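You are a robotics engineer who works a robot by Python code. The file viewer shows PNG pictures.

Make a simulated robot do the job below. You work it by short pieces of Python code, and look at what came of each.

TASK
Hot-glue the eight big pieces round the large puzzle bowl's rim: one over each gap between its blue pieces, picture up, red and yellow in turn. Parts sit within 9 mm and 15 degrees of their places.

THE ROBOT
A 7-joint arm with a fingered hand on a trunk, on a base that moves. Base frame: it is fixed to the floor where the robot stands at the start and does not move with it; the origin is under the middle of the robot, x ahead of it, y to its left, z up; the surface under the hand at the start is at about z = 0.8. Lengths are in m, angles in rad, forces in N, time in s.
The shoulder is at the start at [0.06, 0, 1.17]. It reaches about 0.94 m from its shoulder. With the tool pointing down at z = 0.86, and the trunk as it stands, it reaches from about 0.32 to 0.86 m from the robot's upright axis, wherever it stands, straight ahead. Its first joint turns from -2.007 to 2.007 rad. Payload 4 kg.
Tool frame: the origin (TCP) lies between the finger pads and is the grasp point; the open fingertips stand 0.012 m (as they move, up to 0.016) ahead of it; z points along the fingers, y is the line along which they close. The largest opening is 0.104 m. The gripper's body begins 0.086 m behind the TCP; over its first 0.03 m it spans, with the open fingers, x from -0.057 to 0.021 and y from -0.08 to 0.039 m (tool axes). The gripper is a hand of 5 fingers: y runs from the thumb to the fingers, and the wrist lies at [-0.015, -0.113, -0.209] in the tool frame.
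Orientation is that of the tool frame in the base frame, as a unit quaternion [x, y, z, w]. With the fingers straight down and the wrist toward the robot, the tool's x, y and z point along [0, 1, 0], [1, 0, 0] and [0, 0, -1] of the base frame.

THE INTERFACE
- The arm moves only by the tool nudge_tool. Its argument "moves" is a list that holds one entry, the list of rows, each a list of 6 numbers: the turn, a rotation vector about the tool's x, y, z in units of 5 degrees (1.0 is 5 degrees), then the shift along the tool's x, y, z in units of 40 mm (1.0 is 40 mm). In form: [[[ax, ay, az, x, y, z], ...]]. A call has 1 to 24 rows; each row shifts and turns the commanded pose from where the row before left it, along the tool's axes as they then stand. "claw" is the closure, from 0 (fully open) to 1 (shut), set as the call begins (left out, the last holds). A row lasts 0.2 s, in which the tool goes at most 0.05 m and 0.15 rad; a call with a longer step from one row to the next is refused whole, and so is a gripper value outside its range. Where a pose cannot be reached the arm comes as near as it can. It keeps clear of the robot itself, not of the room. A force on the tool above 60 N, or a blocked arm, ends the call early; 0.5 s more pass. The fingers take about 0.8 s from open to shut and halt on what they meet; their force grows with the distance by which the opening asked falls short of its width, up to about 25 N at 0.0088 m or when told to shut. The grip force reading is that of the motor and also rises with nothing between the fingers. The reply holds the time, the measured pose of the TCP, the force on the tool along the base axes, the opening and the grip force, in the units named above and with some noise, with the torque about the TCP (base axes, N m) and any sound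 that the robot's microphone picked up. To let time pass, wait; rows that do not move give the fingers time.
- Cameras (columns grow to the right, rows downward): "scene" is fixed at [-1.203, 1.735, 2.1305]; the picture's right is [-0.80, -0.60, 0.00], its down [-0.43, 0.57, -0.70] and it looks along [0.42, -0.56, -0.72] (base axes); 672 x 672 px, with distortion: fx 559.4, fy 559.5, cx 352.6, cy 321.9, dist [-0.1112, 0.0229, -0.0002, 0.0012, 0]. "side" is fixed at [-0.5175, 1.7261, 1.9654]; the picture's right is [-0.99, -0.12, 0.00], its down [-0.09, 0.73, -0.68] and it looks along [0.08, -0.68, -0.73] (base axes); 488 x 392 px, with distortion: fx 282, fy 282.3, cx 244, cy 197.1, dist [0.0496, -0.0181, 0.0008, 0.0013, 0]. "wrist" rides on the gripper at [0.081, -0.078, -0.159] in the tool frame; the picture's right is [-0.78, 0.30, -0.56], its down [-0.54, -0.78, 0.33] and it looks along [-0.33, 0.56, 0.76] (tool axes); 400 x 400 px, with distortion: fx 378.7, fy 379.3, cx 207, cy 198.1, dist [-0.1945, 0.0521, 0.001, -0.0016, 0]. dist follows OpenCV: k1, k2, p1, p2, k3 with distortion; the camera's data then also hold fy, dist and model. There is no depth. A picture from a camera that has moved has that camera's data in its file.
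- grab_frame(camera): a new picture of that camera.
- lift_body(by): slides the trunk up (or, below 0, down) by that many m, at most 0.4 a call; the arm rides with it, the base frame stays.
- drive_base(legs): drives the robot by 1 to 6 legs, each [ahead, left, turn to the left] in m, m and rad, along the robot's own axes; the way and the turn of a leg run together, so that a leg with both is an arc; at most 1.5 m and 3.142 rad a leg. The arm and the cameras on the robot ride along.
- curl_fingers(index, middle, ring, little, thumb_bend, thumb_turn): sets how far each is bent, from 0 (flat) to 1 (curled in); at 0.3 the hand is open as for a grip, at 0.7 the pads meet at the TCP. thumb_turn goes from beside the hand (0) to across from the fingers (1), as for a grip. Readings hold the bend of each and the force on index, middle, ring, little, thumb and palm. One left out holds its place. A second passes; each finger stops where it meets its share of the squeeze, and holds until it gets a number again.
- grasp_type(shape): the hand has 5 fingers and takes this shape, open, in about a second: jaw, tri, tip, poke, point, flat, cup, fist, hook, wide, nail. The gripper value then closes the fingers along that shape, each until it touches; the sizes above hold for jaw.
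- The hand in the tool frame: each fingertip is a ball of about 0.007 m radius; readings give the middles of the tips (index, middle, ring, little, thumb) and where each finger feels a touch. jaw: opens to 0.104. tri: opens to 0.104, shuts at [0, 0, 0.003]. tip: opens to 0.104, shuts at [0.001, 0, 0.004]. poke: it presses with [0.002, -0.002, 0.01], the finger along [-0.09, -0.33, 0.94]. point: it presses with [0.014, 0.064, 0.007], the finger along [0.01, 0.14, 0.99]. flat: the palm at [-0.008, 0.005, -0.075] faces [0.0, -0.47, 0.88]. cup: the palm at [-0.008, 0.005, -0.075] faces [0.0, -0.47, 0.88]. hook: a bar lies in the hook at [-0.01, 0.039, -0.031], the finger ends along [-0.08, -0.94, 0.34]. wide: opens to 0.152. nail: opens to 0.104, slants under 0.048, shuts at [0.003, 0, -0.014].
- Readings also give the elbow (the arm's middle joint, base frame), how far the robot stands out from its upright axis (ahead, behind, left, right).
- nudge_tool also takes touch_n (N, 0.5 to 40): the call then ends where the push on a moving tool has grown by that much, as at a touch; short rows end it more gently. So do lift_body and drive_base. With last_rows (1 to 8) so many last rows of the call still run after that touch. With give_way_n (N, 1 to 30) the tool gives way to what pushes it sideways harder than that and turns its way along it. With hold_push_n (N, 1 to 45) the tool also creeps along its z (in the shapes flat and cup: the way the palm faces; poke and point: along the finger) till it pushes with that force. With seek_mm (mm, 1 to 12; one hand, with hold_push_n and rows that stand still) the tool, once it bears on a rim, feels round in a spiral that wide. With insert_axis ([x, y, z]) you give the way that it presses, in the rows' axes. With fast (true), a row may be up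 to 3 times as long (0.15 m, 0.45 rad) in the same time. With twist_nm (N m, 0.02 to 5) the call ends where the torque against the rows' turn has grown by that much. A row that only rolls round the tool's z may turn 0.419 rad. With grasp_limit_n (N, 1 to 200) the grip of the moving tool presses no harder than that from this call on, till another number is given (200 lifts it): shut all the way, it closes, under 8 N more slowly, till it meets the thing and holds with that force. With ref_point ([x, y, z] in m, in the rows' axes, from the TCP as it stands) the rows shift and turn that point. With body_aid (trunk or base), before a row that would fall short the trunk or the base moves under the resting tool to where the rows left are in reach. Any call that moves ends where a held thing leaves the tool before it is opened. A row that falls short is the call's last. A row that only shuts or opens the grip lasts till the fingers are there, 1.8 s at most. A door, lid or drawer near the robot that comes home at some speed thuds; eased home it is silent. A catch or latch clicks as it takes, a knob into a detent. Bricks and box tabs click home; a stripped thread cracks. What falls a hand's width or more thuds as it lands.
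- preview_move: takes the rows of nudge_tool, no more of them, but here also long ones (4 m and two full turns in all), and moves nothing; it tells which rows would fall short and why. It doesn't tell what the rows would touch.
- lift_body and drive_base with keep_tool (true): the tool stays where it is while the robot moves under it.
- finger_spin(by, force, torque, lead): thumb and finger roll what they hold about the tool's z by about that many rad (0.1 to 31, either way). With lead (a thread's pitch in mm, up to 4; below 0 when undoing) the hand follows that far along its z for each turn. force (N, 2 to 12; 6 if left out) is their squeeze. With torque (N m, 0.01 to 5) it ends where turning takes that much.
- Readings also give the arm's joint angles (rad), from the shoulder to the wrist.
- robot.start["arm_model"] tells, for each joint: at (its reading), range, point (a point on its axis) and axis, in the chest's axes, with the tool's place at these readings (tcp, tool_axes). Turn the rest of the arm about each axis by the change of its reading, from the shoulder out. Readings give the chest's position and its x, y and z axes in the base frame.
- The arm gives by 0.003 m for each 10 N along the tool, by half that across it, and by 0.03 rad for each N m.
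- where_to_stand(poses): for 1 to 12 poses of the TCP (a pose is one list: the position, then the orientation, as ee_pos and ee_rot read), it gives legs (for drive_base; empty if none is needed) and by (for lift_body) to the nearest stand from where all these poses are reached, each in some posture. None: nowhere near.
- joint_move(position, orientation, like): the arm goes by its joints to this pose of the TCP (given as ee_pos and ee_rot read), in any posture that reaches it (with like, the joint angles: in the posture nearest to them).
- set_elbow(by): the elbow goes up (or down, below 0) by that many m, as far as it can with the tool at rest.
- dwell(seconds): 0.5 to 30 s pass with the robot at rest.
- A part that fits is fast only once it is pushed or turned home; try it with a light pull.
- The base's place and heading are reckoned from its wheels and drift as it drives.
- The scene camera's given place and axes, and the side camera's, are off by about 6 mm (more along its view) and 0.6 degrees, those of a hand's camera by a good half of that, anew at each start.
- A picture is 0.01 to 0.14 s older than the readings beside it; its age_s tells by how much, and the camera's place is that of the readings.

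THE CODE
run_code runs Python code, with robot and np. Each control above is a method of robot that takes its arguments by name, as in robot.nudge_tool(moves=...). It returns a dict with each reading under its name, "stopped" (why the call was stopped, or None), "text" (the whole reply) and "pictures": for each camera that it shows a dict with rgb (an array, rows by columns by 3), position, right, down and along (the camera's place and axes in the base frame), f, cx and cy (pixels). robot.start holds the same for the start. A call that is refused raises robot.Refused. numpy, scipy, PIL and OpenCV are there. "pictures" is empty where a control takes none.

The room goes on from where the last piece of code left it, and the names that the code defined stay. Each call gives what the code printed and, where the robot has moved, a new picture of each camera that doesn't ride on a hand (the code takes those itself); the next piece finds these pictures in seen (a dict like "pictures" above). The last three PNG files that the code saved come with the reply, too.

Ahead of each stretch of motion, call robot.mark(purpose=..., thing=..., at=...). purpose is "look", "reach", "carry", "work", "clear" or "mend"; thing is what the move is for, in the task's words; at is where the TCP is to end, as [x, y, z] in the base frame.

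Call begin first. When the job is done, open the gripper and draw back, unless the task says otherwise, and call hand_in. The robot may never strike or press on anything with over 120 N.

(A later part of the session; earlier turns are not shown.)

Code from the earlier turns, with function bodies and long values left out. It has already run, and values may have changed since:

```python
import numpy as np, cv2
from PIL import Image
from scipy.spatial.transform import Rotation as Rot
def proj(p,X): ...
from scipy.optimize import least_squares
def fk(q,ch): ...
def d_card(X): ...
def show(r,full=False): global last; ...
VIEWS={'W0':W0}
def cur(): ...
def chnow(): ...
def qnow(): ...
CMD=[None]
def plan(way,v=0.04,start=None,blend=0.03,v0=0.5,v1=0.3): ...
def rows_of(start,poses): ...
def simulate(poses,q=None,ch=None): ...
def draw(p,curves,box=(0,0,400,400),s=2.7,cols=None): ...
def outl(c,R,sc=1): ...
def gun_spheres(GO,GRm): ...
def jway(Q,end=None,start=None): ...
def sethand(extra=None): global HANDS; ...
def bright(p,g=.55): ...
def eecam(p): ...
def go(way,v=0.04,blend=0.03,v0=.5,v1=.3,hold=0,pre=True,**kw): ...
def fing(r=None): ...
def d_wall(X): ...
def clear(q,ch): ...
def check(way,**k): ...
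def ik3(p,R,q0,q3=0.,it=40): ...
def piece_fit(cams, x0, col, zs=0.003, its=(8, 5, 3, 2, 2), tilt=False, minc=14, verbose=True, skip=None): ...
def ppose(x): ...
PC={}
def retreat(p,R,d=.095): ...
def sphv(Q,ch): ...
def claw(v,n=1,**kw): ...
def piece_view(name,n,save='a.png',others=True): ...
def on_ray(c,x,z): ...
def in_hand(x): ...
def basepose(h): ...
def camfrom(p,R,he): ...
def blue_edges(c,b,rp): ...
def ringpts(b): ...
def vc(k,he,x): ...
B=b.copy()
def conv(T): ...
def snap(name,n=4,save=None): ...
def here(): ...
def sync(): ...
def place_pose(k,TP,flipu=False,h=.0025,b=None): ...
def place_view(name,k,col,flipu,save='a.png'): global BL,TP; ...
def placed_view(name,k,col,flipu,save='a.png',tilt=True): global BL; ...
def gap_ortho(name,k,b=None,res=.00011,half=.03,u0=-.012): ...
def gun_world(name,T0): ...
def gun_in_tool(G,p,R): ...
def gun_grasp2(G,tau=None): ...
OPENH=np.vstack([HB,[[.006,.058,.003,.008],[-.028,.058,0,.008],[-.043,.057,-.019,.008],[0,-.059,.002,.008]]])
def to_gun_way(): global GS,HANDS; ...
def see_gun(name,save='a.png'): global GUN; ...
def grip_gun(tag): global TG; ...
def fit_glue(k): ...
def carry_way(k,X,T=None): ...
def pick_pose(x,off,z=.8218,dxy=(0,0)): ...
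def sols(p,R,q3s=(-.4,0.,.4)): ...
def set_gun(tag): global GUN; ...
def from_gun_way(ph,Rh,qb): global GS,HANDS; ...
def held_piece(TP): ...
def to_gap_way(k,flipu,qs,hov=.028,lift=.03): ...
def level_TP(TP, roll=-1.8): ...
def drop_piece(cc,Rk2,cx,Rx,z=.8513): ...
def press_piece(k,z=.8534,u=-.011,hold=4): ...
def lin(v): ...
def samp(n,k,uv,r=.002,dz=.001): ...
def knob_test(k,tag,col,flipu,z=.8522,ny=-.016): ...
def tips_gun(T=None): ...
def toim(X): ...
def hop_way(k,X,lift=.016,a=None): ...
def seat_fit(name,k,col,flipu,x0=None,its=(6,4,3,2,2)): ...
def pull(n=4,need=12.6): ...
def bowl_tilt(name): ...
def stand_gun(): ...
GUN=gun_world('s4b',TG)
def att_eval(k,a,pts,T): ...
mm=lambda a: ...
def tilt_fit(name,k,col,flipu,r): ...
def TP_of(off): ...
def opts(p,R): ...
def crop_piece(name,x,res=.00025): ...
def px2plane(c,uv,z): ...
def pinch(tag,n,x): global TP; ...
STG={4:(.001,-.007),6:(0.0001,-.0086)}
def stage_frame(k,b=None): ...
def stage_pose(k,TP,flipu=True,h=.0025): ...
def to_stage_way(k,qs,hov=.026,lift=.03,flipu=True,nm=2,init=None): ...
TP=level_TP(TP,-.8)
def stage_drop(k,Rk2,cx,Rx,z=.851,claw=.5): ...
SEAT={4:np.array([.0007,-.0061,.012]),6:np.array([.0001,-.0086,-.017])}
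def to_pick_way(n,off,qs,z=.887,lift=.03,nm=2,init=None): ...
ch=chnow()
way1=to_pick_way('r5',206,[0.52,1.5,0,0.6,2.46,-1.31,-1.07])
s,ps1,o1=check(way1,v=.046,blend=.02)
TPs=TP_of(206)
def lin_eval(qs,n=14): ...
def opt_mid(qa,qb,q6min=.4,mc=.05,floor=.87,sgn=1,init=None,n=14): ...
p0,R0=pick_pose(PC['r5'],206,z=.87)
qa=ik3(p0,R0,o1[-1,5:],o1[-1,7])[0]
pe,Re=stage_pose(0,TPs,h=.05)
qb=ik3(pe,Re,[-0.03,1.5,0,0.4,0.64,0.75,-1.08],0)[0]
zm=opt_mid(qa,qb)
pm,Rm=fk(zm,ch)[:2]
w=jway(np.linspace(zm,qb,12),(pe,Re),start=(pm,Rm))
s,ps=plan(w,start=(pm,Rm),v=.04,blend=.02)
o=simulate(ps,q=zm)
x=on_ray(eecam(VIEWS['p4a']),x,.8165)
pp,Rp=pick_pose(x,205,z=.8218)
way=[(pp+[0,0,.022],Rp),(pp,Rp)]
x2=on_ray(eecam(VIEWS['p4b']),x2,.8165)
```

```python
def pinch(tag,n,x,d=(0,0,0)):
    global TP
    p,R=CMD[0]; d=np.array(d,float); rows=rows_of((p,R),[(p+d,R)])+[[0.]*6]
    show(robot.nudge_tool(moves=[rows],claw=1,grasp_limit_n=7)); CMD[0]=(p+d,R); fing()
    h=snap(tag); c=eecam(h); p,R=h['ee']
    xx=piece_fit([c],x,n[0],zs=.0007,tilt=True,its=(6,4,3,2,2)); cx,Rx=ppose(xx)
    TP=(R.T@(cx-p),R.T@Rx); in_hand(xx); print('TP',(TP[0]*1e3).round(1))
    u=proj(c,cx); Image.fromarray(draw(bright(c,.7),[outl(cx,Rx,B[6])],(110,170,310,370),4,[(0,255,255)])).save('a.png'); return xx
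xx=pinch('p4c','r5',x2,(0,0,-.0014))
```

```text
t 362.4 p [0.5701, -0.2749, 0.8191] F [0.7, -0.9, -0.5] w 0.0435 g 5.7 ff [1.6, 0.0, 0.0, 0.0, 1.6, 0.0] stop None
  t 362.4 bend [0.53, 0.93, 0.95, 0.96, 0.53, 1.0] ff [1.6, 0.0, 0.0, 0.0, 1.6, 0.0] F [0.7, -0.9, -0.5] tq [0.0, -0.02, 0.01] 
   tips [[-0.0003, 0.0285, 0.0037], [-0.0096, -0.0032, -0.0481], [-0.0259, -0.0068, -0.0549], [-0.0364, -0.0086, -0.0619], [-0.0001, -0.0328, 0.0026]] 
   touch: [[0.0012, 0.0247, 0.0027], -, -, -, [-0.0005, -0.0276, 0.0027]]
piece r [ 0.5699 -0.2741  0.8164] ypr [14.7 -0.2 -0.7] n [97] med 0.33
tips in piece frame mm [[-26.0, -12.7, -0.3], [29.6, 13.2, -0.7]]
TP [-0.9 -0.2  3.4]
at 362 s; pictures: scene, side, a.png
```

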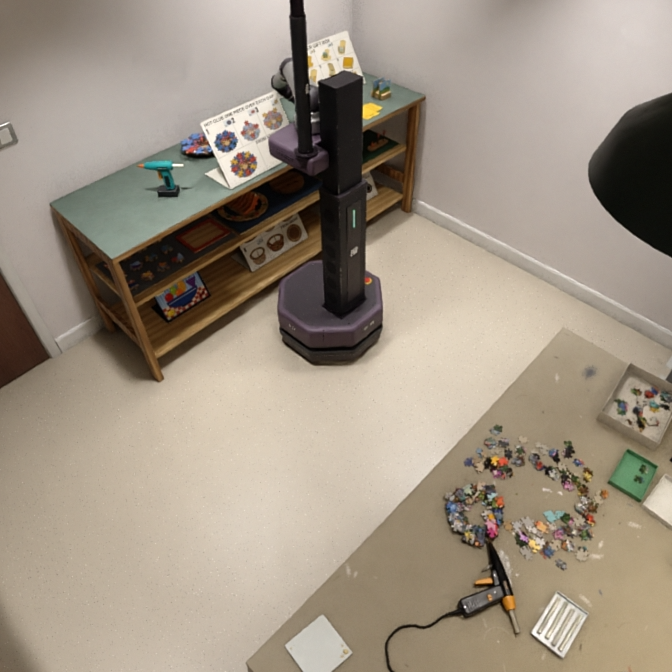

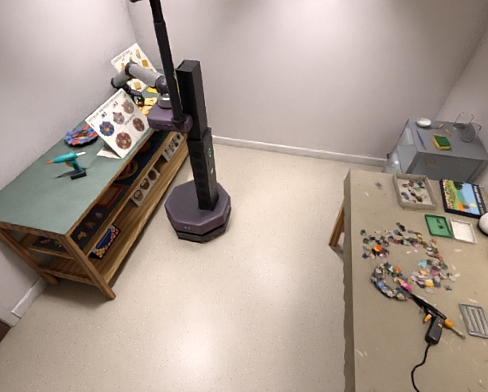

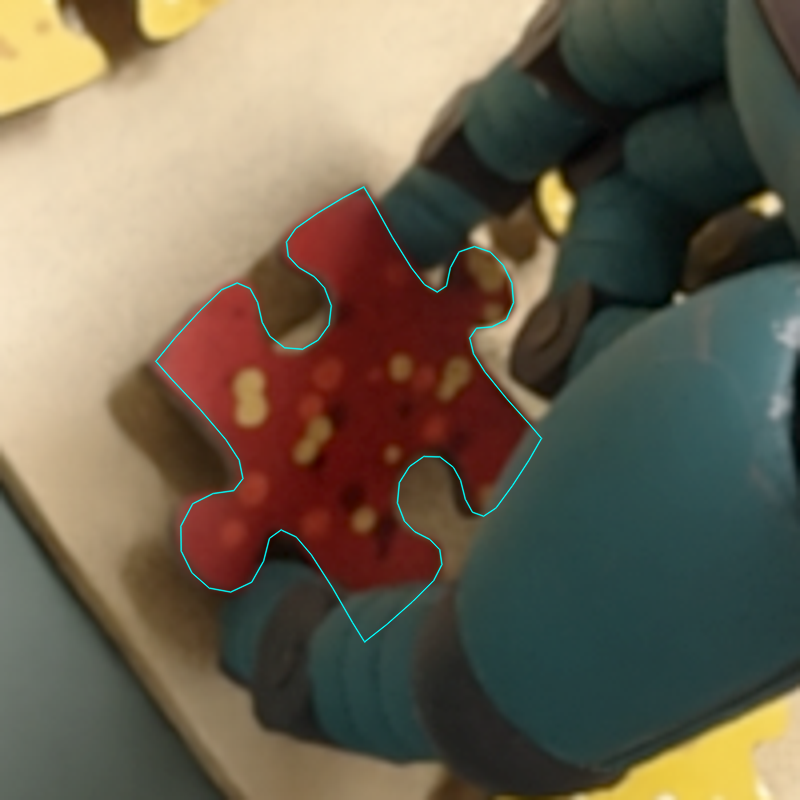

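```python
show(robot.dwell(seconds=.5)); fing()
def held_fit(tag,n,x):
    global TP
    h=snap(tag); c=eecam(h); p,R=h['ee']
    xx=piece_fit([c],x,n[0],zs=.0007,tilt=True,its=(6,4,3,2,2)); cx,Rx=ppose(xx)
    TP=(R.T@(cx-p),R.T@Rx); in_hand(xx); print('TP',(TP[0]*1e3).round(1))
    u=proj(c,cx); Image.fromarray(draw(bright(c,.7),[outl(cx,Rx,B[6])],(110,170,310,370),4,[(0,255,255)])).save('a.png'); return xx
xx=held_fit('p4d','r5',xx)
TP=level_TP(TP,-1.2); sethand(held_piece(TP)); ch=chnow()
p,R=CMD[0]; w0=[(p+[0,0,.048],R)]; qa=simulate(plan(w0)[1])[-1,5:]
pe,Re=stage_pose(0,TP,h=.05); qb=ik3(pe,Re,[-0.03,1.5,0,0.4,0.64,0.75,-1.08],0)[0]
zm=opt_mid(qa,qb,mc=.055)
```

```text
t 362.9 p [0.5702, -0.275, 0.8191] F [-0.5, 0.3, -0.2] w 0.042 g 6.8 ff [5.2, 0.0, 0.1, 0.0, 6.1, 0.0] stop None
  t 362.9 bend [0.56, 0.96, 0.98, 0.99, 0.52, 1.0] ff [5.2, 0.0, 0.1, 0.0, 6.1, 0.0] F [-0.07, -0.35, 0.17] tq [0.04, -0.02, 0.01] 
   tips [[0.0014, 0.0265, 0.0042], [-0.0097, -0.0031, -0.0502], [-0.0251, -0.0069, -0.059], [-0.036, -0.008, -0.0661], [-0.0003, -0.0289, 0.0025]] 
   touch: [[0.0017, 0.0213, 0.0041], -, -, -, [0.0002, -0.0261, 0.0021]]
piece r [ 0.5701 -0.2742  0.8163] ypr [18.1  1.  -2. ] n [88] med 0.46
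tips in piece frame mm [[-24.3, -11.9, -1.5], [26.5, 10.2, 0.4]]
TP [-0.8 -0.4  3.5]
mid [ 0.13  0.88 -0.23  1.56  1.82  0.4  -1.28] card 0.053 wall 0.012 low 0.857
[[ 0.571 -0.275  0.868  0.06   0.172  0.857  1.8  ]
 [ 0.624 -0.276  0.887  0.06   0.142  0.874  7.208]
 [ 0.676 -0.257  0.908  0.064  0.126  0.893 12.466]
 [ 0.72  -0.219  0.929  0.068  0.124  0.913 16.291]
 [ 0.75  -0.163  0.949  0.069  0.125  0.932 19.089]
 [ 0.761 -0.092  0.967  0.064  0.119  0.949 21.648]
 [ 0.75  -0.013  0.984  0.057  0.132  0.965 24.981]
 [ 0.736  0.028  0.994  0.053  0.148  0.974 27.222]
 [ 0.775  0.068  0.982  0.074  0.111  0.963 24.607]
 [ 0.806  0.109  0.967  0.092  0.083  0.949 21.487]
 [ 0.83   0.146  0.951  0.101  0.064  0.935 17.826]
 [ 0.849  0.18   0.934  0.102  0.043  0.919 13.601]
 [ 0.863  0.207  0.917  0.097  0.028  0.903  8.812]
 [ 0.875  0.228  0.9    0.085  0.016  0.888  3.537]]
at 363 s; pictures: scene, side, a.png
```

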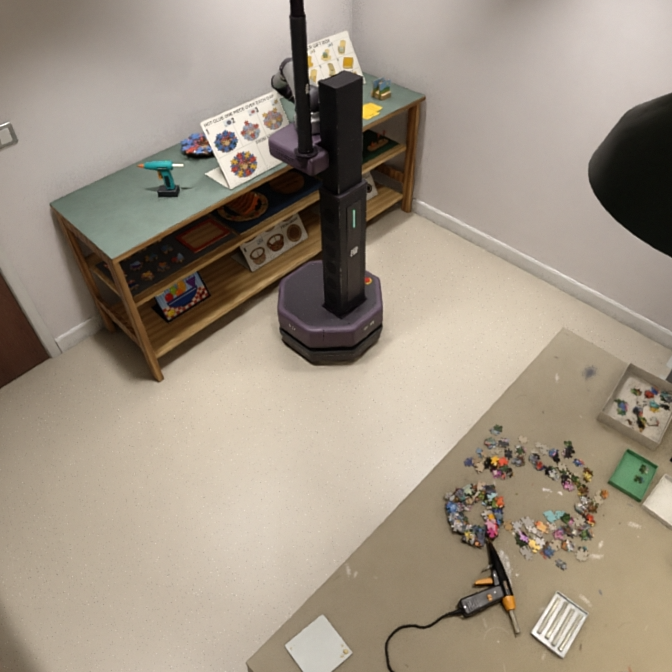

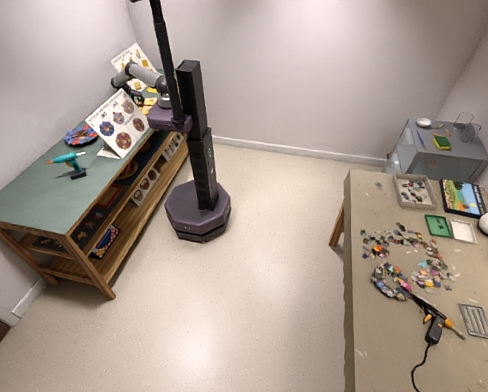

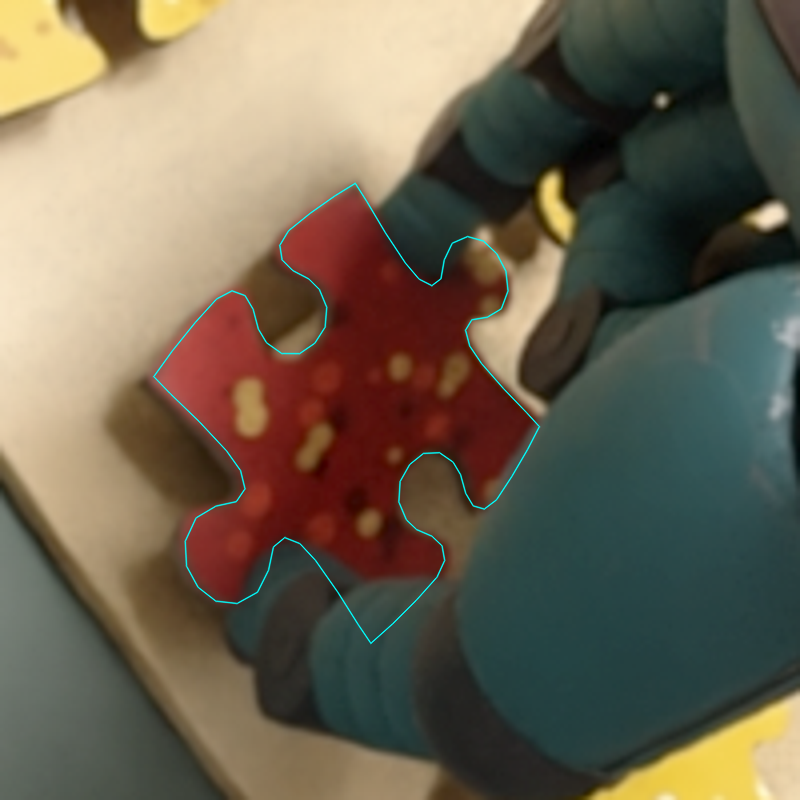

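```python
robot.mark(purpose='carry',thing='red piece to its gap',at=stage_pose(0,TP,h=.009)[0].round(3).tolist())
go(w0,v=.025,v0=.3,v1=.6); fing()
p,R=cur(); xx=held_fit('p4e','r5',np.r_[p+R@TP[0],Rot.from_matrix(R@TP[1]).as_euler('ZYX')])
```

```text
t 364.2 p [0.5693, -0.2756, 0.8688] F [0.1, -1.3, -0.6] w 0.0373 g 6.8 ff [6.3, 0.0, 0.0, 0.0, 6.7, 0.1] stop None
  err [-0.0016 -0.0007  0.0004] [ 0.0043 -0.0013  0.0004] q [0.536, 1.461, 0.07, 0.623, 2.396, -1.333, -1.044]
   ['touch: [[0.0008, 0.0209, 0.0045], -, -, -, [0.0003, -0.0261, 0.0022]]']
  t 364.2 bend [0.56, 1.0, 1.0, 1.0, 0.54, 1.0] ff [6.3, 0.0, 0.0, 0.0, 6.7, 0.1] F [0.1, -1.3, -0.6] tq [0.04, -0.02, 0.04] 
   tips [[0.0002, 0.0238, 0.0043], [-0.0091, -0.0015, -0.0592], [-0.0246, -0.0043, -0.0661], [-0.0372, -0.0059, -0.071], [0.0, -0.0276, 0.0021]] 
   touch: [[0.0008, 0.0209, 0.0045], -, -, -, [0.0003, -0.0261, 0.0022]]
piece r [ 0.571  -0.2729  0.8652] ypr [18.   2.9 -1.4] n [73] med 0.44
tips in piece frame mm [[-24.6, -11.1, -1.6], [23.0, 8.2, 2.1]]
TP [-1.4 -2.1  4.3]
at 364 s; pictures: scene, side, a.png
```

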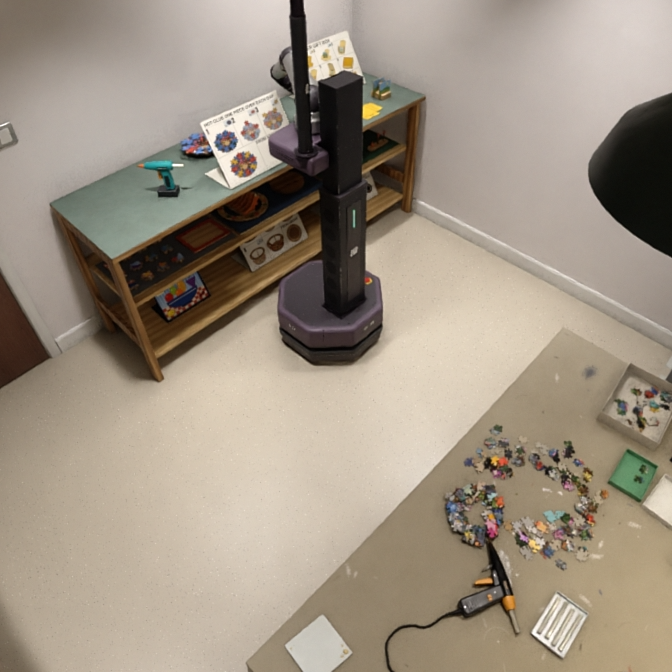

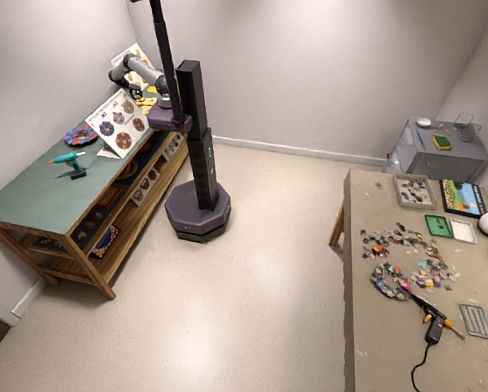

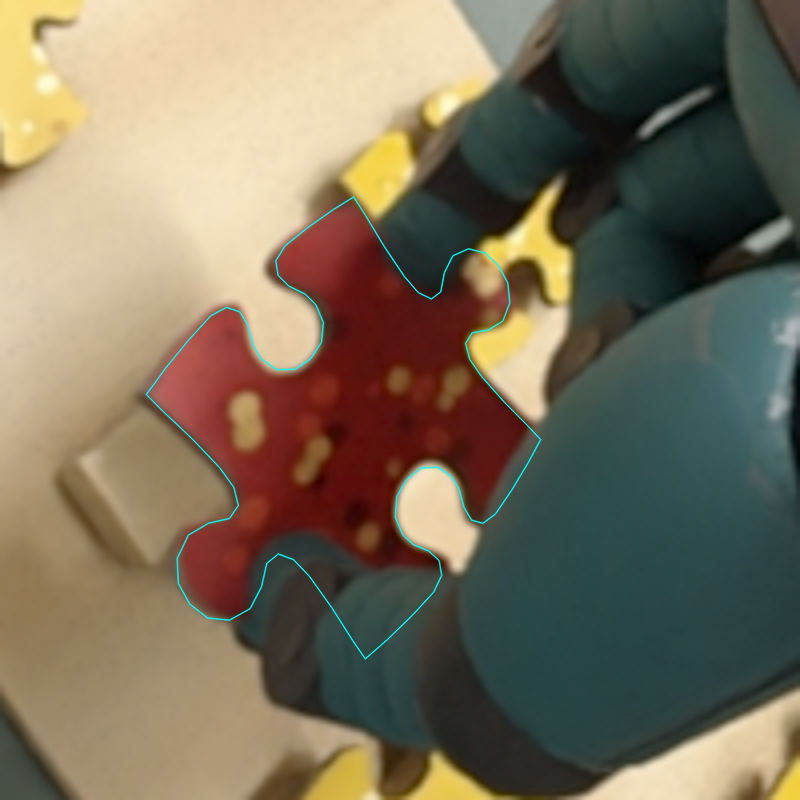

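```python
TPm=TP; sethand(held_piece(TP)); qa=qnow(); zm=opt_mid(qa,qb,mc=.055,init=zm)
pm,Rm=fk(zm,ch)[:2]
r=robot.joint_move(position=pm.tolist(),orientation=Rot.from_matrix(Rm).as_quat().tolist(),like=zm.tolist()); show(r); print(r['joint angles']); fing(); sync()
p,R=cur(); xx=held_fit('p4f','r5',np.r_[p+R@TP[0],Rot.from_matrix(R@TP[1]).as_euler('ZYX')])
```

```text
mid [ 0.16  0.84 -0.21  1.6   1.88  0.4  -1.38] card 0.053 wall 0.012 low 0.857
[[ 0.57  -0.275  0.87   0.063  0.173  0.857  1.594]
 [ 0.622 -0.274  0.888  0.063  0.144  0.874  6.374]
 [ 0.672 -0.255  0.91   0.067  0.129  0.894 11.361]
 [ 0.713 -0.217  0.932  0.07   0.129  0.915 15.206]
 [ 0.741 -0.162  0.953  0.069  0.135  0.936 18.303]
 [ 0.751 -0.094  0.974  0.064  0.129  0.955 21.317]
 [ 0.742 -0.018  0.995  0.057  0.142  0.975 25.023]
 [ 0.729  0.022  1.006  0.053  0.157  0.985 27.344]
 [ 0.771  0.062  0.994  0.075  0.117  0.974 24.895]
 [ 0.804  0.103  0.978  0.093  0.087  0.96  21.875]
 [ 0.829  0.142  0.96   0.104  0.066  0.943 18.245]
 [ 0.849  0.177  0.941  0.105  0.044  0.924 13.985]
 [ 0.864  0.205  0.921  0.099  0.028  0.906  9.1  ]
 [ 0.875  0.227  0.901  0.086  0.016  0.888  3.67 ]]
t 367.2 p [0.7297, 0.0212, 1.0057] F [0.1, -0.2, 0.1] w 0.0369 g 7.0 ff [7.2, 0.0, 0.1, 0.0, 6.9, 0.0] stop None
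[0.159, 0.841, -0.213, 1.602, 1.878, 0.393, -1.374]
  t 367.2 bend [0.56, 1.0, 1.0, 1.0, 0.54, 1.0] ff [7.2, 0.0, 0.1, 0.0, 6.9, 0.0] F [0.1, -0.2, 0.1] tq [0.0, -0.02, 0.03] 
   tips [[0.0002, 0.0238, 0.0043], [-0.0091, -0.0015, -0.0592], [-0.0246, -0.0043, -0.0661], [-0.0372, -0.0059, -0.071], [0.0, -0.0276, 0.0021]] 
   touch: [[0.0004, 0.0204, 0.0049], -, -, -, [-0.0004, -0.0261, 0.0013]]
piece r [0.7291 0.0228 1.0011] ypr [128.3  -6.  -27.3] n [81] med 0.43
tips in piece frame mm [[-23.2, -10.6, -0.1], [24.5, 8.5, 2.7]]
TP [-1.3 -1.5  4.3]
at 367 s; pictures: scene, side, a.png
```

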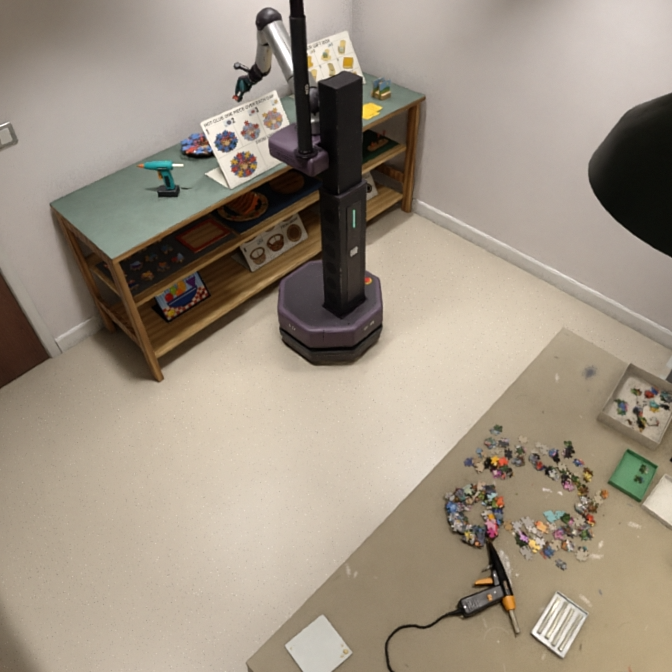

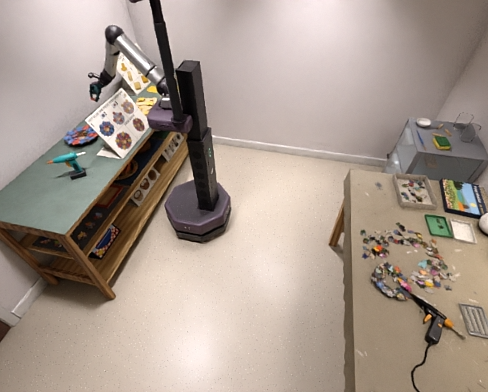

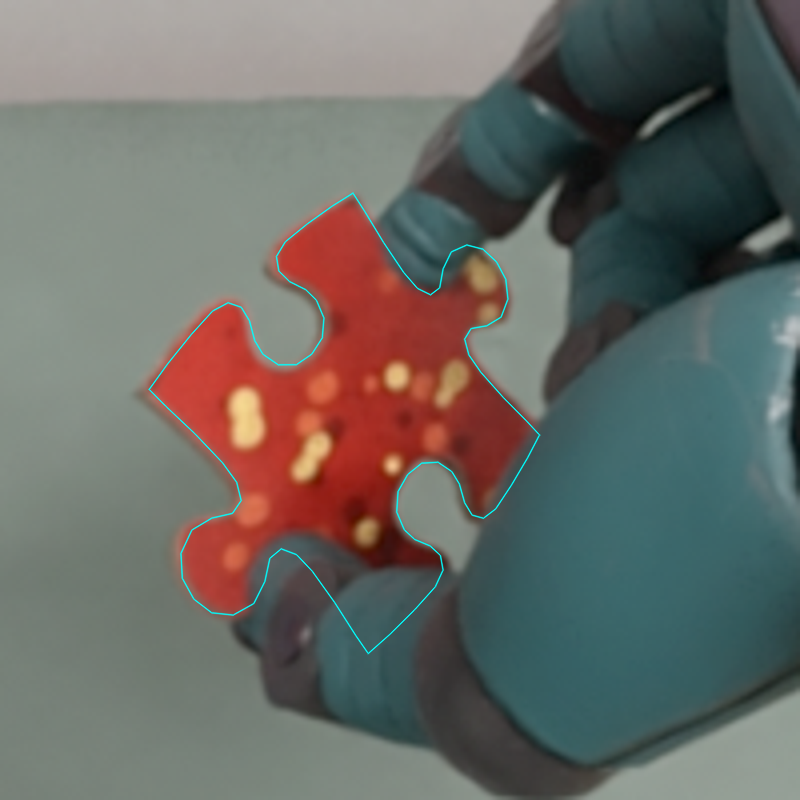

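```python
TPm=TP; TP=level_TP(TP,-1.2); sethand(held_piece(TP)); ch=chnow()
pe,Re=stage_pose(0,TP,h=.05); pe=pe+[-.004,0,0]; qb=ik3(pe,Re,qb,-.1)[0]
way=jway(np.linspace(qnow(),qb,12),(pe,Re))+[(pe+[.002,0,-.022],Re)]
s,ps,o=check(way,v=.04,blend=.015)
assert o[:,1].min()>.03 and o[:,2].min()>.006
go(way,v=.04,blend=.015,v1=.2); sync(); TP=TPm
cc,Rk2,cx,Rx=place_view('l0a',0,'r',True); fing(); print(clear(qnow(),chnow()))
```

```text
12 rows; ikerr 0.0001 clear card/wall/table/bowl [0.0525 0.0135 0.0564 0.0165] q [-0.16  1.53 -0.39  0.51  1.08  0.71 -1.11] maxdq [0.04 0.07 0.04 0.11 0.1  0.04 0.03] q2max 1.53
t 370.9 p [0.8797, 0.2369, 0.8727] F [0.6, 0.3, -0.6] w 0.0375 g 6.7 ff [7.7, 0.0, 0.0, 0.1, 7.2, 0.0] stop None
  err [0.0003 0.0007 0.0025] [ 0.0104 -0.0055  0.001 ] q [-0.154, 1.508, -0.353, 0.543, 1.08, 0.7, -1.145]
   ['touch: [[0.0005, 0.0208, 0.0029], -, -, -, [0.0006, -0.0266, 0.003]]']
bowl local d(mm) [0.9 0.2 0.1] dphi -0.48 n 253 med 0.42
piece r [0.878 0.236 0.868] ypr [-170.1    1.4   -1.9] n [80] med 0.43
piece in gap frame (u,v,h) mm [-4.6  9.7 30.1] ypr [ 0.7  1.4 -1.9] TP [-0.7 -2.1  4.3]
  t 370.9 bend [0.57, 1.0, 1.0, 1.0, 0.55, 1.0] ff [7.7, 0.0, 0.0, 0.1, 7.2, 0.0] F [0.6, 0.3, -0.6] tq [0.02, 0.02, 0.01] 
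   tips [[0.0003, 0.0232, 0.0044], [-0.0091, -0.0015, -0.0592], [-0.0246, -0.0043, -0.0661], [-0.0372, -0.0059, -0.071], [0.0006, -0.028, 0.003]] 
   touch: [[0.0005, 0.0208, 0.0029], -, -, -, [0.0006, -0.0266, 0.003]]
(np.float64(0.058355395103318955), np.float64(0.015075428190322211), np.float64(0.05985270686974442), np.float64(0.019952706869744496))
at 371 s; pictures: scene, side, a.png
```

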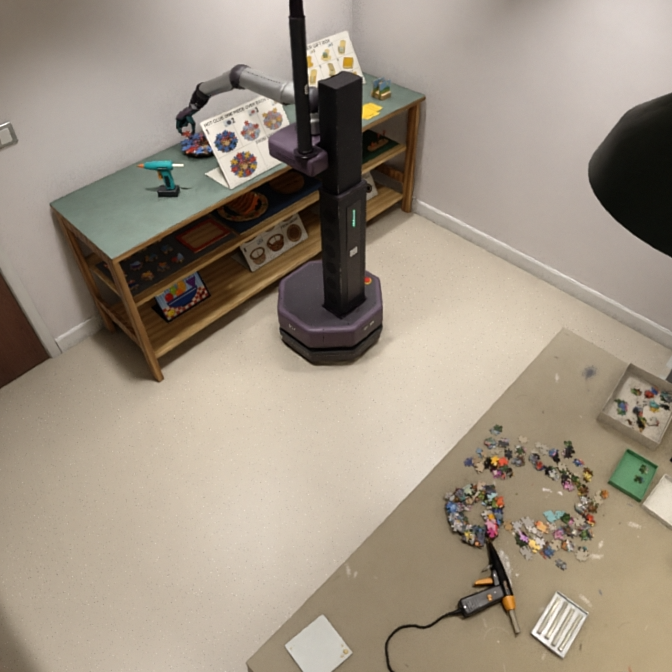

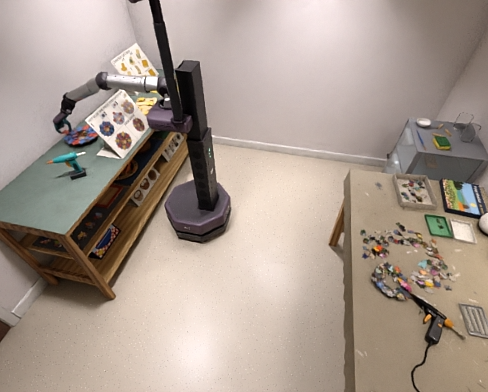

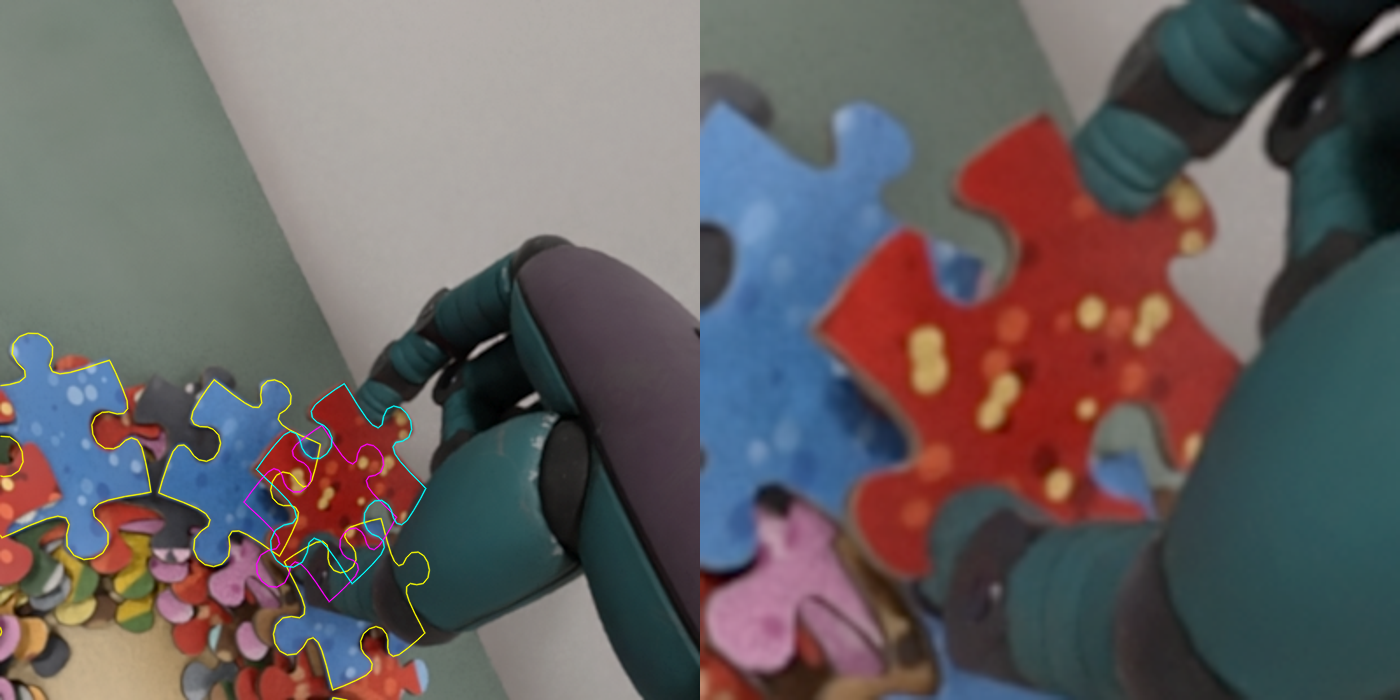

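```python
STG[0]=(-.0005,.007)
stage_drop(0,Rk2,cx,Rx,z=.8503,claw=.44); fing()
x=placed_view('l0b',0,'r',True); print(clear(qnow(),chnow()))
```

```text
t 372.0 p [0.8839, 0.2358, 0.8522] F [-0.7, -0.4, -0.4] w 0.0375 g 7.4 ff [7.8, 0.0, 0.0, 0.0, 7.3, 0.1] stop None
  err [0.0001 0.0003 0.0019] [-0.0004  0.0004  0.004 ] q [-0.138, 1.581, -0.361, 0.45, 1.066, 0.7, -1.105]
   ['touch: [[0.0011, 0.0214, 0.0028], -, -, -, [0.001, -0.0273, 0.0027]]']
t 373.5 p [0.8837, 0.2358, 0.8518] F [-0.4, -0.8, -0.7] w 0.0589 g 0.0 ff [0.0, 0.1, 0.0, 0.0, 0.0, 0.0] stop None
  t 373.5 bend [0.47, 0.93, 0.96, 0.96, 0.47, 1.0] ff [0.0, 0.1, 0.0, 0.0, 0.0, 0.0] F [-0.14, 0.09, 0.08] tq [0.0, 0.0, 0.01] 
   tips [[0.0001, 0.0371, 0.0035], [-0.0091, -0.0041, -0.0464], [-0.0245, -0.0058, -0.0561], [-0.0356, -0.0094, -0.0621], [0.0002, -0.0371, 0.0027]]
bowl local d(mm) [1.3 0.5 0.4] dphi -0.52 n 209 med 0.48
piece r [0.8818 0.229  0.841 ] ypr [-164.2   -1.9  -14.5] n [56] med 0.39
piece in gap frame (u,v,h) mm [-2.4  2.   2.7] ypr [  6.7  -1.9 -14.5]
(np.float64(0.03430952938098086), np.float64(0.010799937628207766), np.float64(0.03853657087661977), np.float64(-0.0013634291233801561))
at 374 s; pictures: scene, side, a.png
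```

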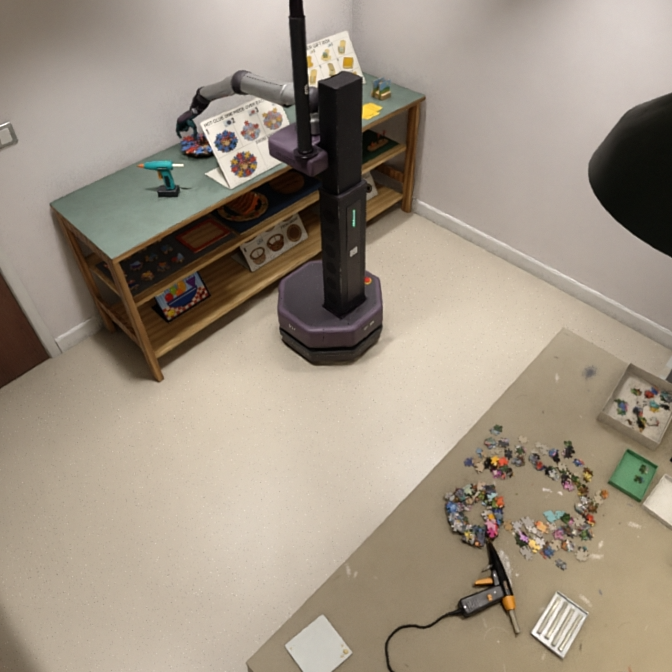

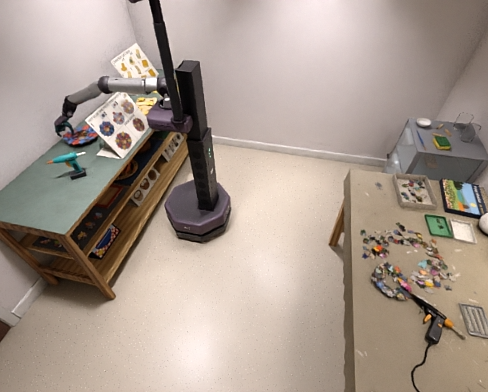

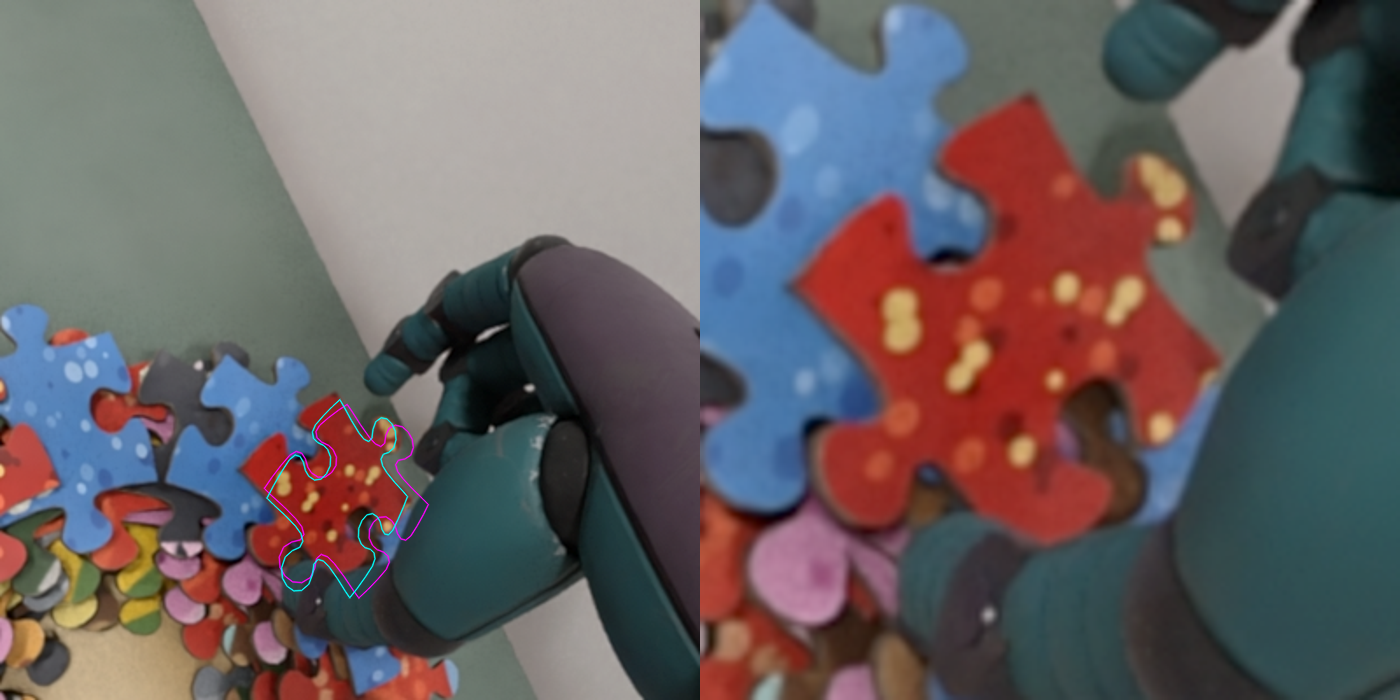

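```python
r=seat_fit('l0b',0,'r',True,[-.001,.009,0],its=(10,7,5,3,2,2)); SEAT[0]=r; tilt_fit('l0b',0,'r',True,r)
HREL=np.array([-.003,-.0085,-.0675]); TAU=-21.
ch=chnow(); sync()
HANDS=OPENH; GS=gun_spheres(GUN[0],Rot.from_euler('z',GUN[1]).as_matrix()); pg,Rg=gun_grasp2(GUN)
print(pg,Rot.from_matrix(Rg).as_quat())
```

```text
piece r [0.8808 0.2338 0.8406] ypr [-175.1    0.    -0. ] n [109] med 0.42
seat (u,v) mm [-2.7  6.9] yaw -4.2
piece r [0.8807 0.2338 0.8405] ypr [-174.6    1.4   -1.6] n [108] med 0.32
l0b [-2.8  6.9  2.3] [-3.7  1.4 -1.6]
[0.6248 0.4945 0.8961] [ 0.5151 -0.4642  0.5061  0.5128]
at 374 s; pictures: b.png
```

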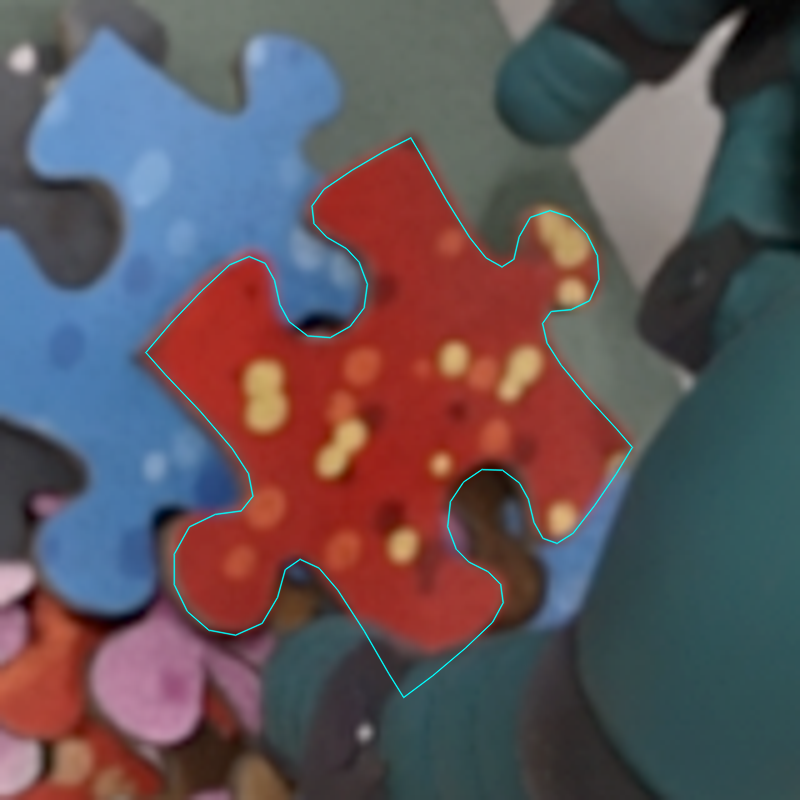

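```python
TAU=np.radians(-21); pg,Rg=gun_grasp2(GUN); print(pg)
def gun_clear(Q):
    X,r,p,R=sphv(Q,ch); return (np.linalg.norm(X[:,28:,None]-GS[:,:3],axis=3)-r[28:,None]-GS[:,3]).min((1,2))
pu=retreat(pg,Rg,.125)[0]+[0,0,.035]; qu=ik3(pu,Rg,[-1.19,1.48,0,1.32,1.54,-1.52,1.15])[0]; print(qu.round(2))
sethand(); p,R=CMD[0]; w0=[(p+[0,0,.02],R),(p+[-.012,0,.045],R)]; qa=simulate(plan(w0)[1])[-1,5:]
def opt_mid2(qa,qb,q6min=.4,mc=.06,floor=.88,sgn=1,init=None,n=14):
    _,c0,w0,f0,_,_=lin_eval([qa,qb],2); g0=gun_clear(np.array([qa,qb])); tt=np.linspace(0,1,2*n); w=np.clip(np.minimum(tt,1-tt)*5,0,1)
    lim=lambda e,m: m*w+(1-w)*np.minimum(m,np.where(tt<.5,e[0],e[1]))
    def f(z):
        Q,c,wl,fl,p,R=lin_eval([qa,z,qb],n); dR=(Rot.from_matrix(R[:-1]).inv()*Rot.from_matrix(R[1:])).as_rotvec()
        return np.r_[np.diff(p,axis=0).ravel()*3,dR.ravel()*.7,np.diff(Q,axis=0).ravel()*.35,z[2]*.5,12*np.clip(lim(c0,mc)-c,0,None),12*np.clip(lim(w0,.05)-wl,0,None),12*np.clip(lim(f0,floor)-fl,0,None),12*np.clip(lim(g0,.04)-gun_clear(Q),0,None),10*np.clip(q6min-sgn*z[5],0,None)]
    z=least_squares(f,(np.array(qa)+qb)/2+[0,-.6,0,.6,0,0,0] if init is None else init,max_nfev=80).x
    Q,c,wl,fl,p,R=lin_eval([qa,z,qb],n); g=gun_clear(Q); print('mid',z.round(2),'card %.3f wall %.3f low %.3f gun %.3f'%(c.min(),wl.min(),fl.min(),g.min())); print(np.c_[p,c,wl,fl,g,np.degrees(np.arccos(-R[:,2,2]))][::2].round(3)); return z
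HANDS=OPENH
zm=opt_mid2(qa,qu,q6min=.35,sgn=1); print(); zm2=opt_mid2(qa,qu,q6min=.5,sgn=-1)
```

```text
[0.6975 0.5711 0.8889]
[-1.14  1.43  0.    1.44  1.43 -1.49  1.24]
mid [-1.16  0.69 -1.03  1.66  2.16  0.35 -1.05] card 0.043 wall -0.001 low 0.870 gun -0.007
[[ 0.872  0.235  0.896  0.082 -0.001  0.885  0.296  1.613]
 [ 0.868  0.298  0.94   0.107  0.011  0.925  0.26   4.598]
 [ 0.859  0.349  0.99   0.128  0.027  0.972  0.246  8.72 ]
 [ 0.845  0.389  1.045  0.148  0.049  1.022  0.235 14.09 ]
 [ 0.824  0.416  1.103  0.161  0.077  1.076  0.222 20.62 ]
 [ 0.798  0.431  1.159  0.17   0.107  1.128  0.231 28.06 ]
 [ 0.766  0.432  1.208  0.177  0.142  1.144  0.252 36.025]
 [ 0.748  0.427  1.227  0.181  0.161  1.144  0.265 40.055]
 [ 0.743  0.447  1.137  0.127  0.169  1.115  0.18  35.921]
 [ 0.731  0.458  1.063  0.068  0.187  1.043  0.11  35.744]
 [ 0.713  0.466  1.006  0.043  0.213  0.985  0.058 40.615]
 [ 0.688  0.476  0.967  0.052  0.247  0.944  0.021 50.284]
 [ 0.654  0.492  0.941  0.06   0.289  0.915 -0.005 63.273]
 [ 0.61   0.51   0.927  0.071  0.339  0.886  0.006 78.269]]

mid [-1.1   0.89 -0.61  1.63  1.58 -0.5  -1.08] card 0.048 wall -0.001 low 0.870 gun -0.007
[[ 0.872  0.235  0.896  0.082 -0.001  0.885  0.296  1.613]
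 [ 0.876  0.288  0.915  0.09   0.003  0.901  0.242  6.03 ]
 [ 0.87   0.332  0.939  0.09   0.018  0.921  0.197 11.329]
 [ 0.854  0.364  0.965  0.083  0.042  0.943  0.163 16.782]
 [ 0.828  0.386  0.994  0.07   0.073  0.968  0.142 22.228]
 [ 0.792  0.395  1.025  0.069  0.112  0.994  0.136 27.535]
 [ 0.748  0.394  1.055  0.069  0.159  1.02   0.143 32.602]
 [ 0.724  0.389  1.069  0.071  0.183  1.033  0.15  35.03 ]
 [ 0.715  0.42   1.036  0.051  0.197  0.994  0.116 34.131]
 [ 0.703  0.449  1.006  0.049  0.217  0.962  0.068 37.482]
 [ 0.687  0.475  0.981  0.052  0.242  0.938  0.029 44.789]
 [ 0.664  0.495  0.959  0.06   0.273  0.922  0.001 54.905]
 [ 0.636  0.509  0.942  0.067  0.308  0.914 -0.007 66.773]
 [ 0.603  0.517  0.929  0.075  0.346  0.886  0.014 79.638]]
at 374 s; pictures: none, as the robot has not moved
```

```python
def opt_multi(qa,qb,init,q6c=None,mc=.06,floor=.88,n=10,gun=True):
    m=len(init); _,c0,w0,f0,_,_=lin_eval([qa,qb],2); g0=gun_clear(np.array([qa,qb])); tt=np.linspace(0,1,(m+1)*n); w=np.clip(np.minimum(tt,1-tt)*6,0,1)
    lim=lambda e,m_: m_*w+(1-w)*np.minimum(m_,np.where(tt<.5,e[0],e[1]))
    def f(z):
        Z=z.reshape(m,7); Q,c,wl,fl,p,R=lin_eval([qa,*Z,qb],n); dR=(Rot.from_matrix(R[:-1]).inv()*Rot.from_matrix(R[1:])).as_rotvec()
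        return np.r_[np.diff(p,axis=0).ravel()*3,dR.ravel()*.7,np.diff(Q,axis=0).ravel()*.35,Z[:,2]*.7,12*np.clip(lim(c0,mc)-c,0,None),12*np.clip(lim(w0,.05)-wl,0,None),12*np.clip(lim(f0,floor)-fl,0,None),12*np.clip(lim(g0,.04)-gun_clear(Q),0,None)*gun,[10*max(0,q6c[2]-q6c[1]*Z[q6c[0],5])] if q6c else []]
    Z=least_squares(f,np.ravel(init),max_nfev=60).x.reshape(m,7)
    Q,c,wl,fl,p,R=lin_eval([qa,*Z,qb],n); g=gun_clear(Q); print(Z.round(2),'card %.3f wall %.3f low %.3f gun %.3f'%(c.min(),wl.min(),fl.min(),g.min())); print(np.c_[p,c,wl,fl,g,np.degrees(np.arccos(-R[:,2,2]))][::2].round(3)); return Z
sethand(); w0=[(p+[0,0,.02],R),(p+[-.02,0,.05],R)]; qa=simulate(plan(w0)[1])[-1,5:]
Z=opt_multi(qa,qu,[[-.6,.8,-.1,1.6,1.4,-.7,-.6],[-1.1,.9,0,1.6,1.5,-1.3,.6]],q6c=(0,-1,.7))
```

```text
[[-0.67  0.83 -0.02  1.58  1.36 -0.7  -0.59]
 [-1.18  0.93  0.03  1.69  1.5  -1.32  0.56]] card 0.059 wall 0.029 low 0.870 gun 0.011
[[ 0.864  0.235  0.901  0.087  0.029  0.889  0.295  1.614]
 [ 0.876  0.293  0.936  0.098  0.039  0.92   0.248  8.44 ]
 [ 0.863  0.345  0.968  0.091  0.056  0.949  0.211 14.326]
 [ 0.827  0.387  0.999  0.067  0.097  0.978  0.187 19.383]
 [ 0.77   0.416  1.03   0.059  0.158  1.006  0.157 24.203]
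 [ 0.736  0.425  1.047  0.062  0.194  1.022  0.139 26.842]
 [ 0.706  0.468  1.044  0.064  0.232  1.019  0.094 33.029]
 [ 0.671  0.504  1.045  0.066  0.274  1.021  0.065 40.712]
 [ 0.632  0.534  1.05   0.092  0.319  1.028  0.064 49.534]
 [ 0.59   0.559  1.059  0.13   0.367  1.039  0.09  59.308]
 [ 0.567  0.569  1.065  0.149  0.392  1.047  0.105 64.51 ]
 [ 0.575  0.563  1.034  0.133  0.384  1.01   0.074 69.134]
 [ 0.581  0.554  1.003  0.118  0.379  0.971  0.046 73.913]
 [ 0.584  0.542  0.971  0.102  0.375  0.93   0.025 78.806]
 [ 0.585  0.528  0.94   0.087  0.374  0.89   0.011 83.77 ]]
at 374 s; pictures: none, as the robot has not moved
```

```python
robot.mark(purpose='reach',thing='glue gun',at=pg.round(3).tolist())
go(w0,v=.025,blend=.012,v0=.3,v1=.6)
pm,Rm=fk(Z[0],ch)[:2]
r=robot.joint_move(position=pm.tolist(),orientation=Rot.from_matrix(Rm).as_quat().tolist(),like=Z[0].tolist()); show(r); print(r['joint angles'])
show(robot.grasp_type(shape='jaw')); sync(); ch=chnow()
way=to_gun_way(); s,ps,o=check(way,v=.048,blend=.02); print(gun_clear(o[:,5:]).round(3))
```

```text
t 375.0 p [0.8638, 0.2346, 0.9007] F [0.7, 0.2, -0.1] w 0.0591 g 0.1 ff [0.0, 0.0, 0.0, 0.1, 0.1, 0.1] stop None
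  err [ 0.0001 -0.0007 -0.0005] [-0.0038  0.0023  0.0015] q [-0.185, 1.386, -0.365, 0.728, 1.136, 0.681, -1.22]
t 377.4 p [0.7361, 0.4249, 1.047] F [-0.2, -0.9, -0.2] w 0.0591 g 0.1 ff [0.1, 0.0, 0.1, 0.1, 0.1, 0.0] stop None
[-0.663, 0.824, -0.01, 1.583, 1.361, -0.698, -0.586]
t 378.4 p [0.7361, 0.4249, 1.047] F [0.7, -0.4, 0.3] w 0.0953 g 0.0 ff [0.0, 0.0, 0.0, 0.0, 0.1, 0.0] stop None
opt: card 0.055 wall 0.176 low 0.870 gun 0.028 len 0.28 [[0.74, 0.43, 1.05], [0.71, 0.46, 1.04], [0.68, 0.49, 1.04], [0.64, 0.51, 1.04], [0.61, 0.52, 1.02], [0.58, 0.53, 0.98], [0.57, 0.53, 0.95], [0.58, 0.52, 0.92]]
14 rows; ikerr 0.0 clear card/wall/table/bowl [0.0551 0.191  0.0329 0.1834] q [-1.02  1.62  0.04  1.02  1.33 -1.44  1.01] maxdq [0.06 0.12 0.02 0.15 0.01 0.1  0.2 ] q2max 1.62
[0.099 0.074 0.054 0.044 0.041 0.039 0.04  0.042 0.038 0.032 0.023 0.01  0.017 0.015]
at 379 s; pictures: scene, side
```

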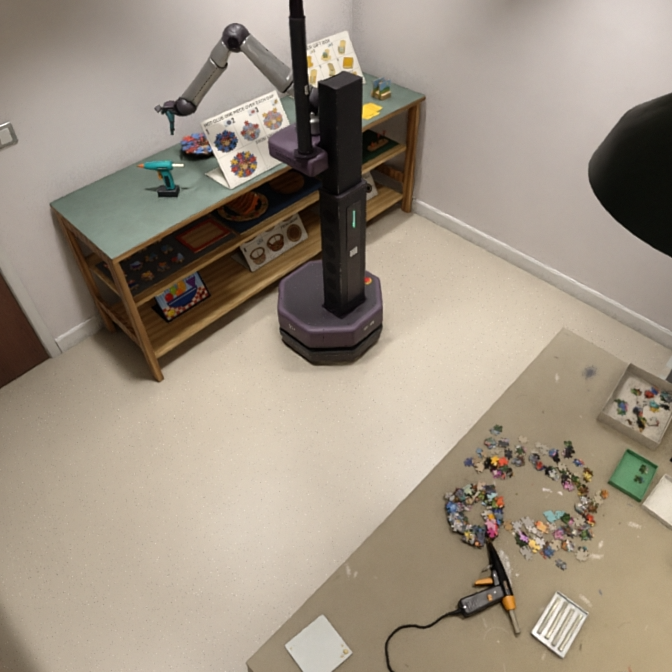

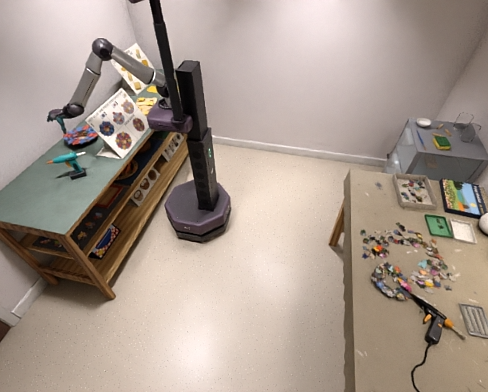

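```python
go(way,v=.048,blend=.02,v1=.25,claw=0.,grasp_limit_n=200); see_gun('G20'); fing()
```

```text
t 382.1 p [0.6656, 0.5572, 0.8882] F [-0.2, -0.5, 0.1] w 0.1028 g 0.0 ff [0.0, 0.1, 0.0, 0.0, 0.0, 0.0] stop None
  err [-0.0001  0.0006 -0.0007] [-0.002  -0.0023 -0.0033] q [-1.005, 1.621, 0.059, 1.016, 1.306, -1.454, 1.011]
gunfit n 32 15 rms 0.16 noz tool [ 59.5 -57.6  78.6] dir [ 0.067 -0.357  0.932] up [ 0.998  0.025 -0.062]
gun world [0.6389 0.5695 0.8056] ypr [35.5  0.2  0. ]
  t 382.1 bend [0.31, 0.3, 0.3, 0.32, 0.3, 0.97] ff [0.0, 0.1, 0.0, 0.0, 0.0, 0.0] F [-0.2, -0.5, 0.1] tq [-0.03, 0.0, 0.0] 
   tips [[0.0067, 0.0577, 0.003], [-0.0105, 0.0588, 0.0038], [-0.0286, 0.0597, 0.0005], [-0.0426, 0.0565, -0.0187], [-0.0006, -0.06, 0.0019]]
at 382 s; pictures: scene, side, a.png
```

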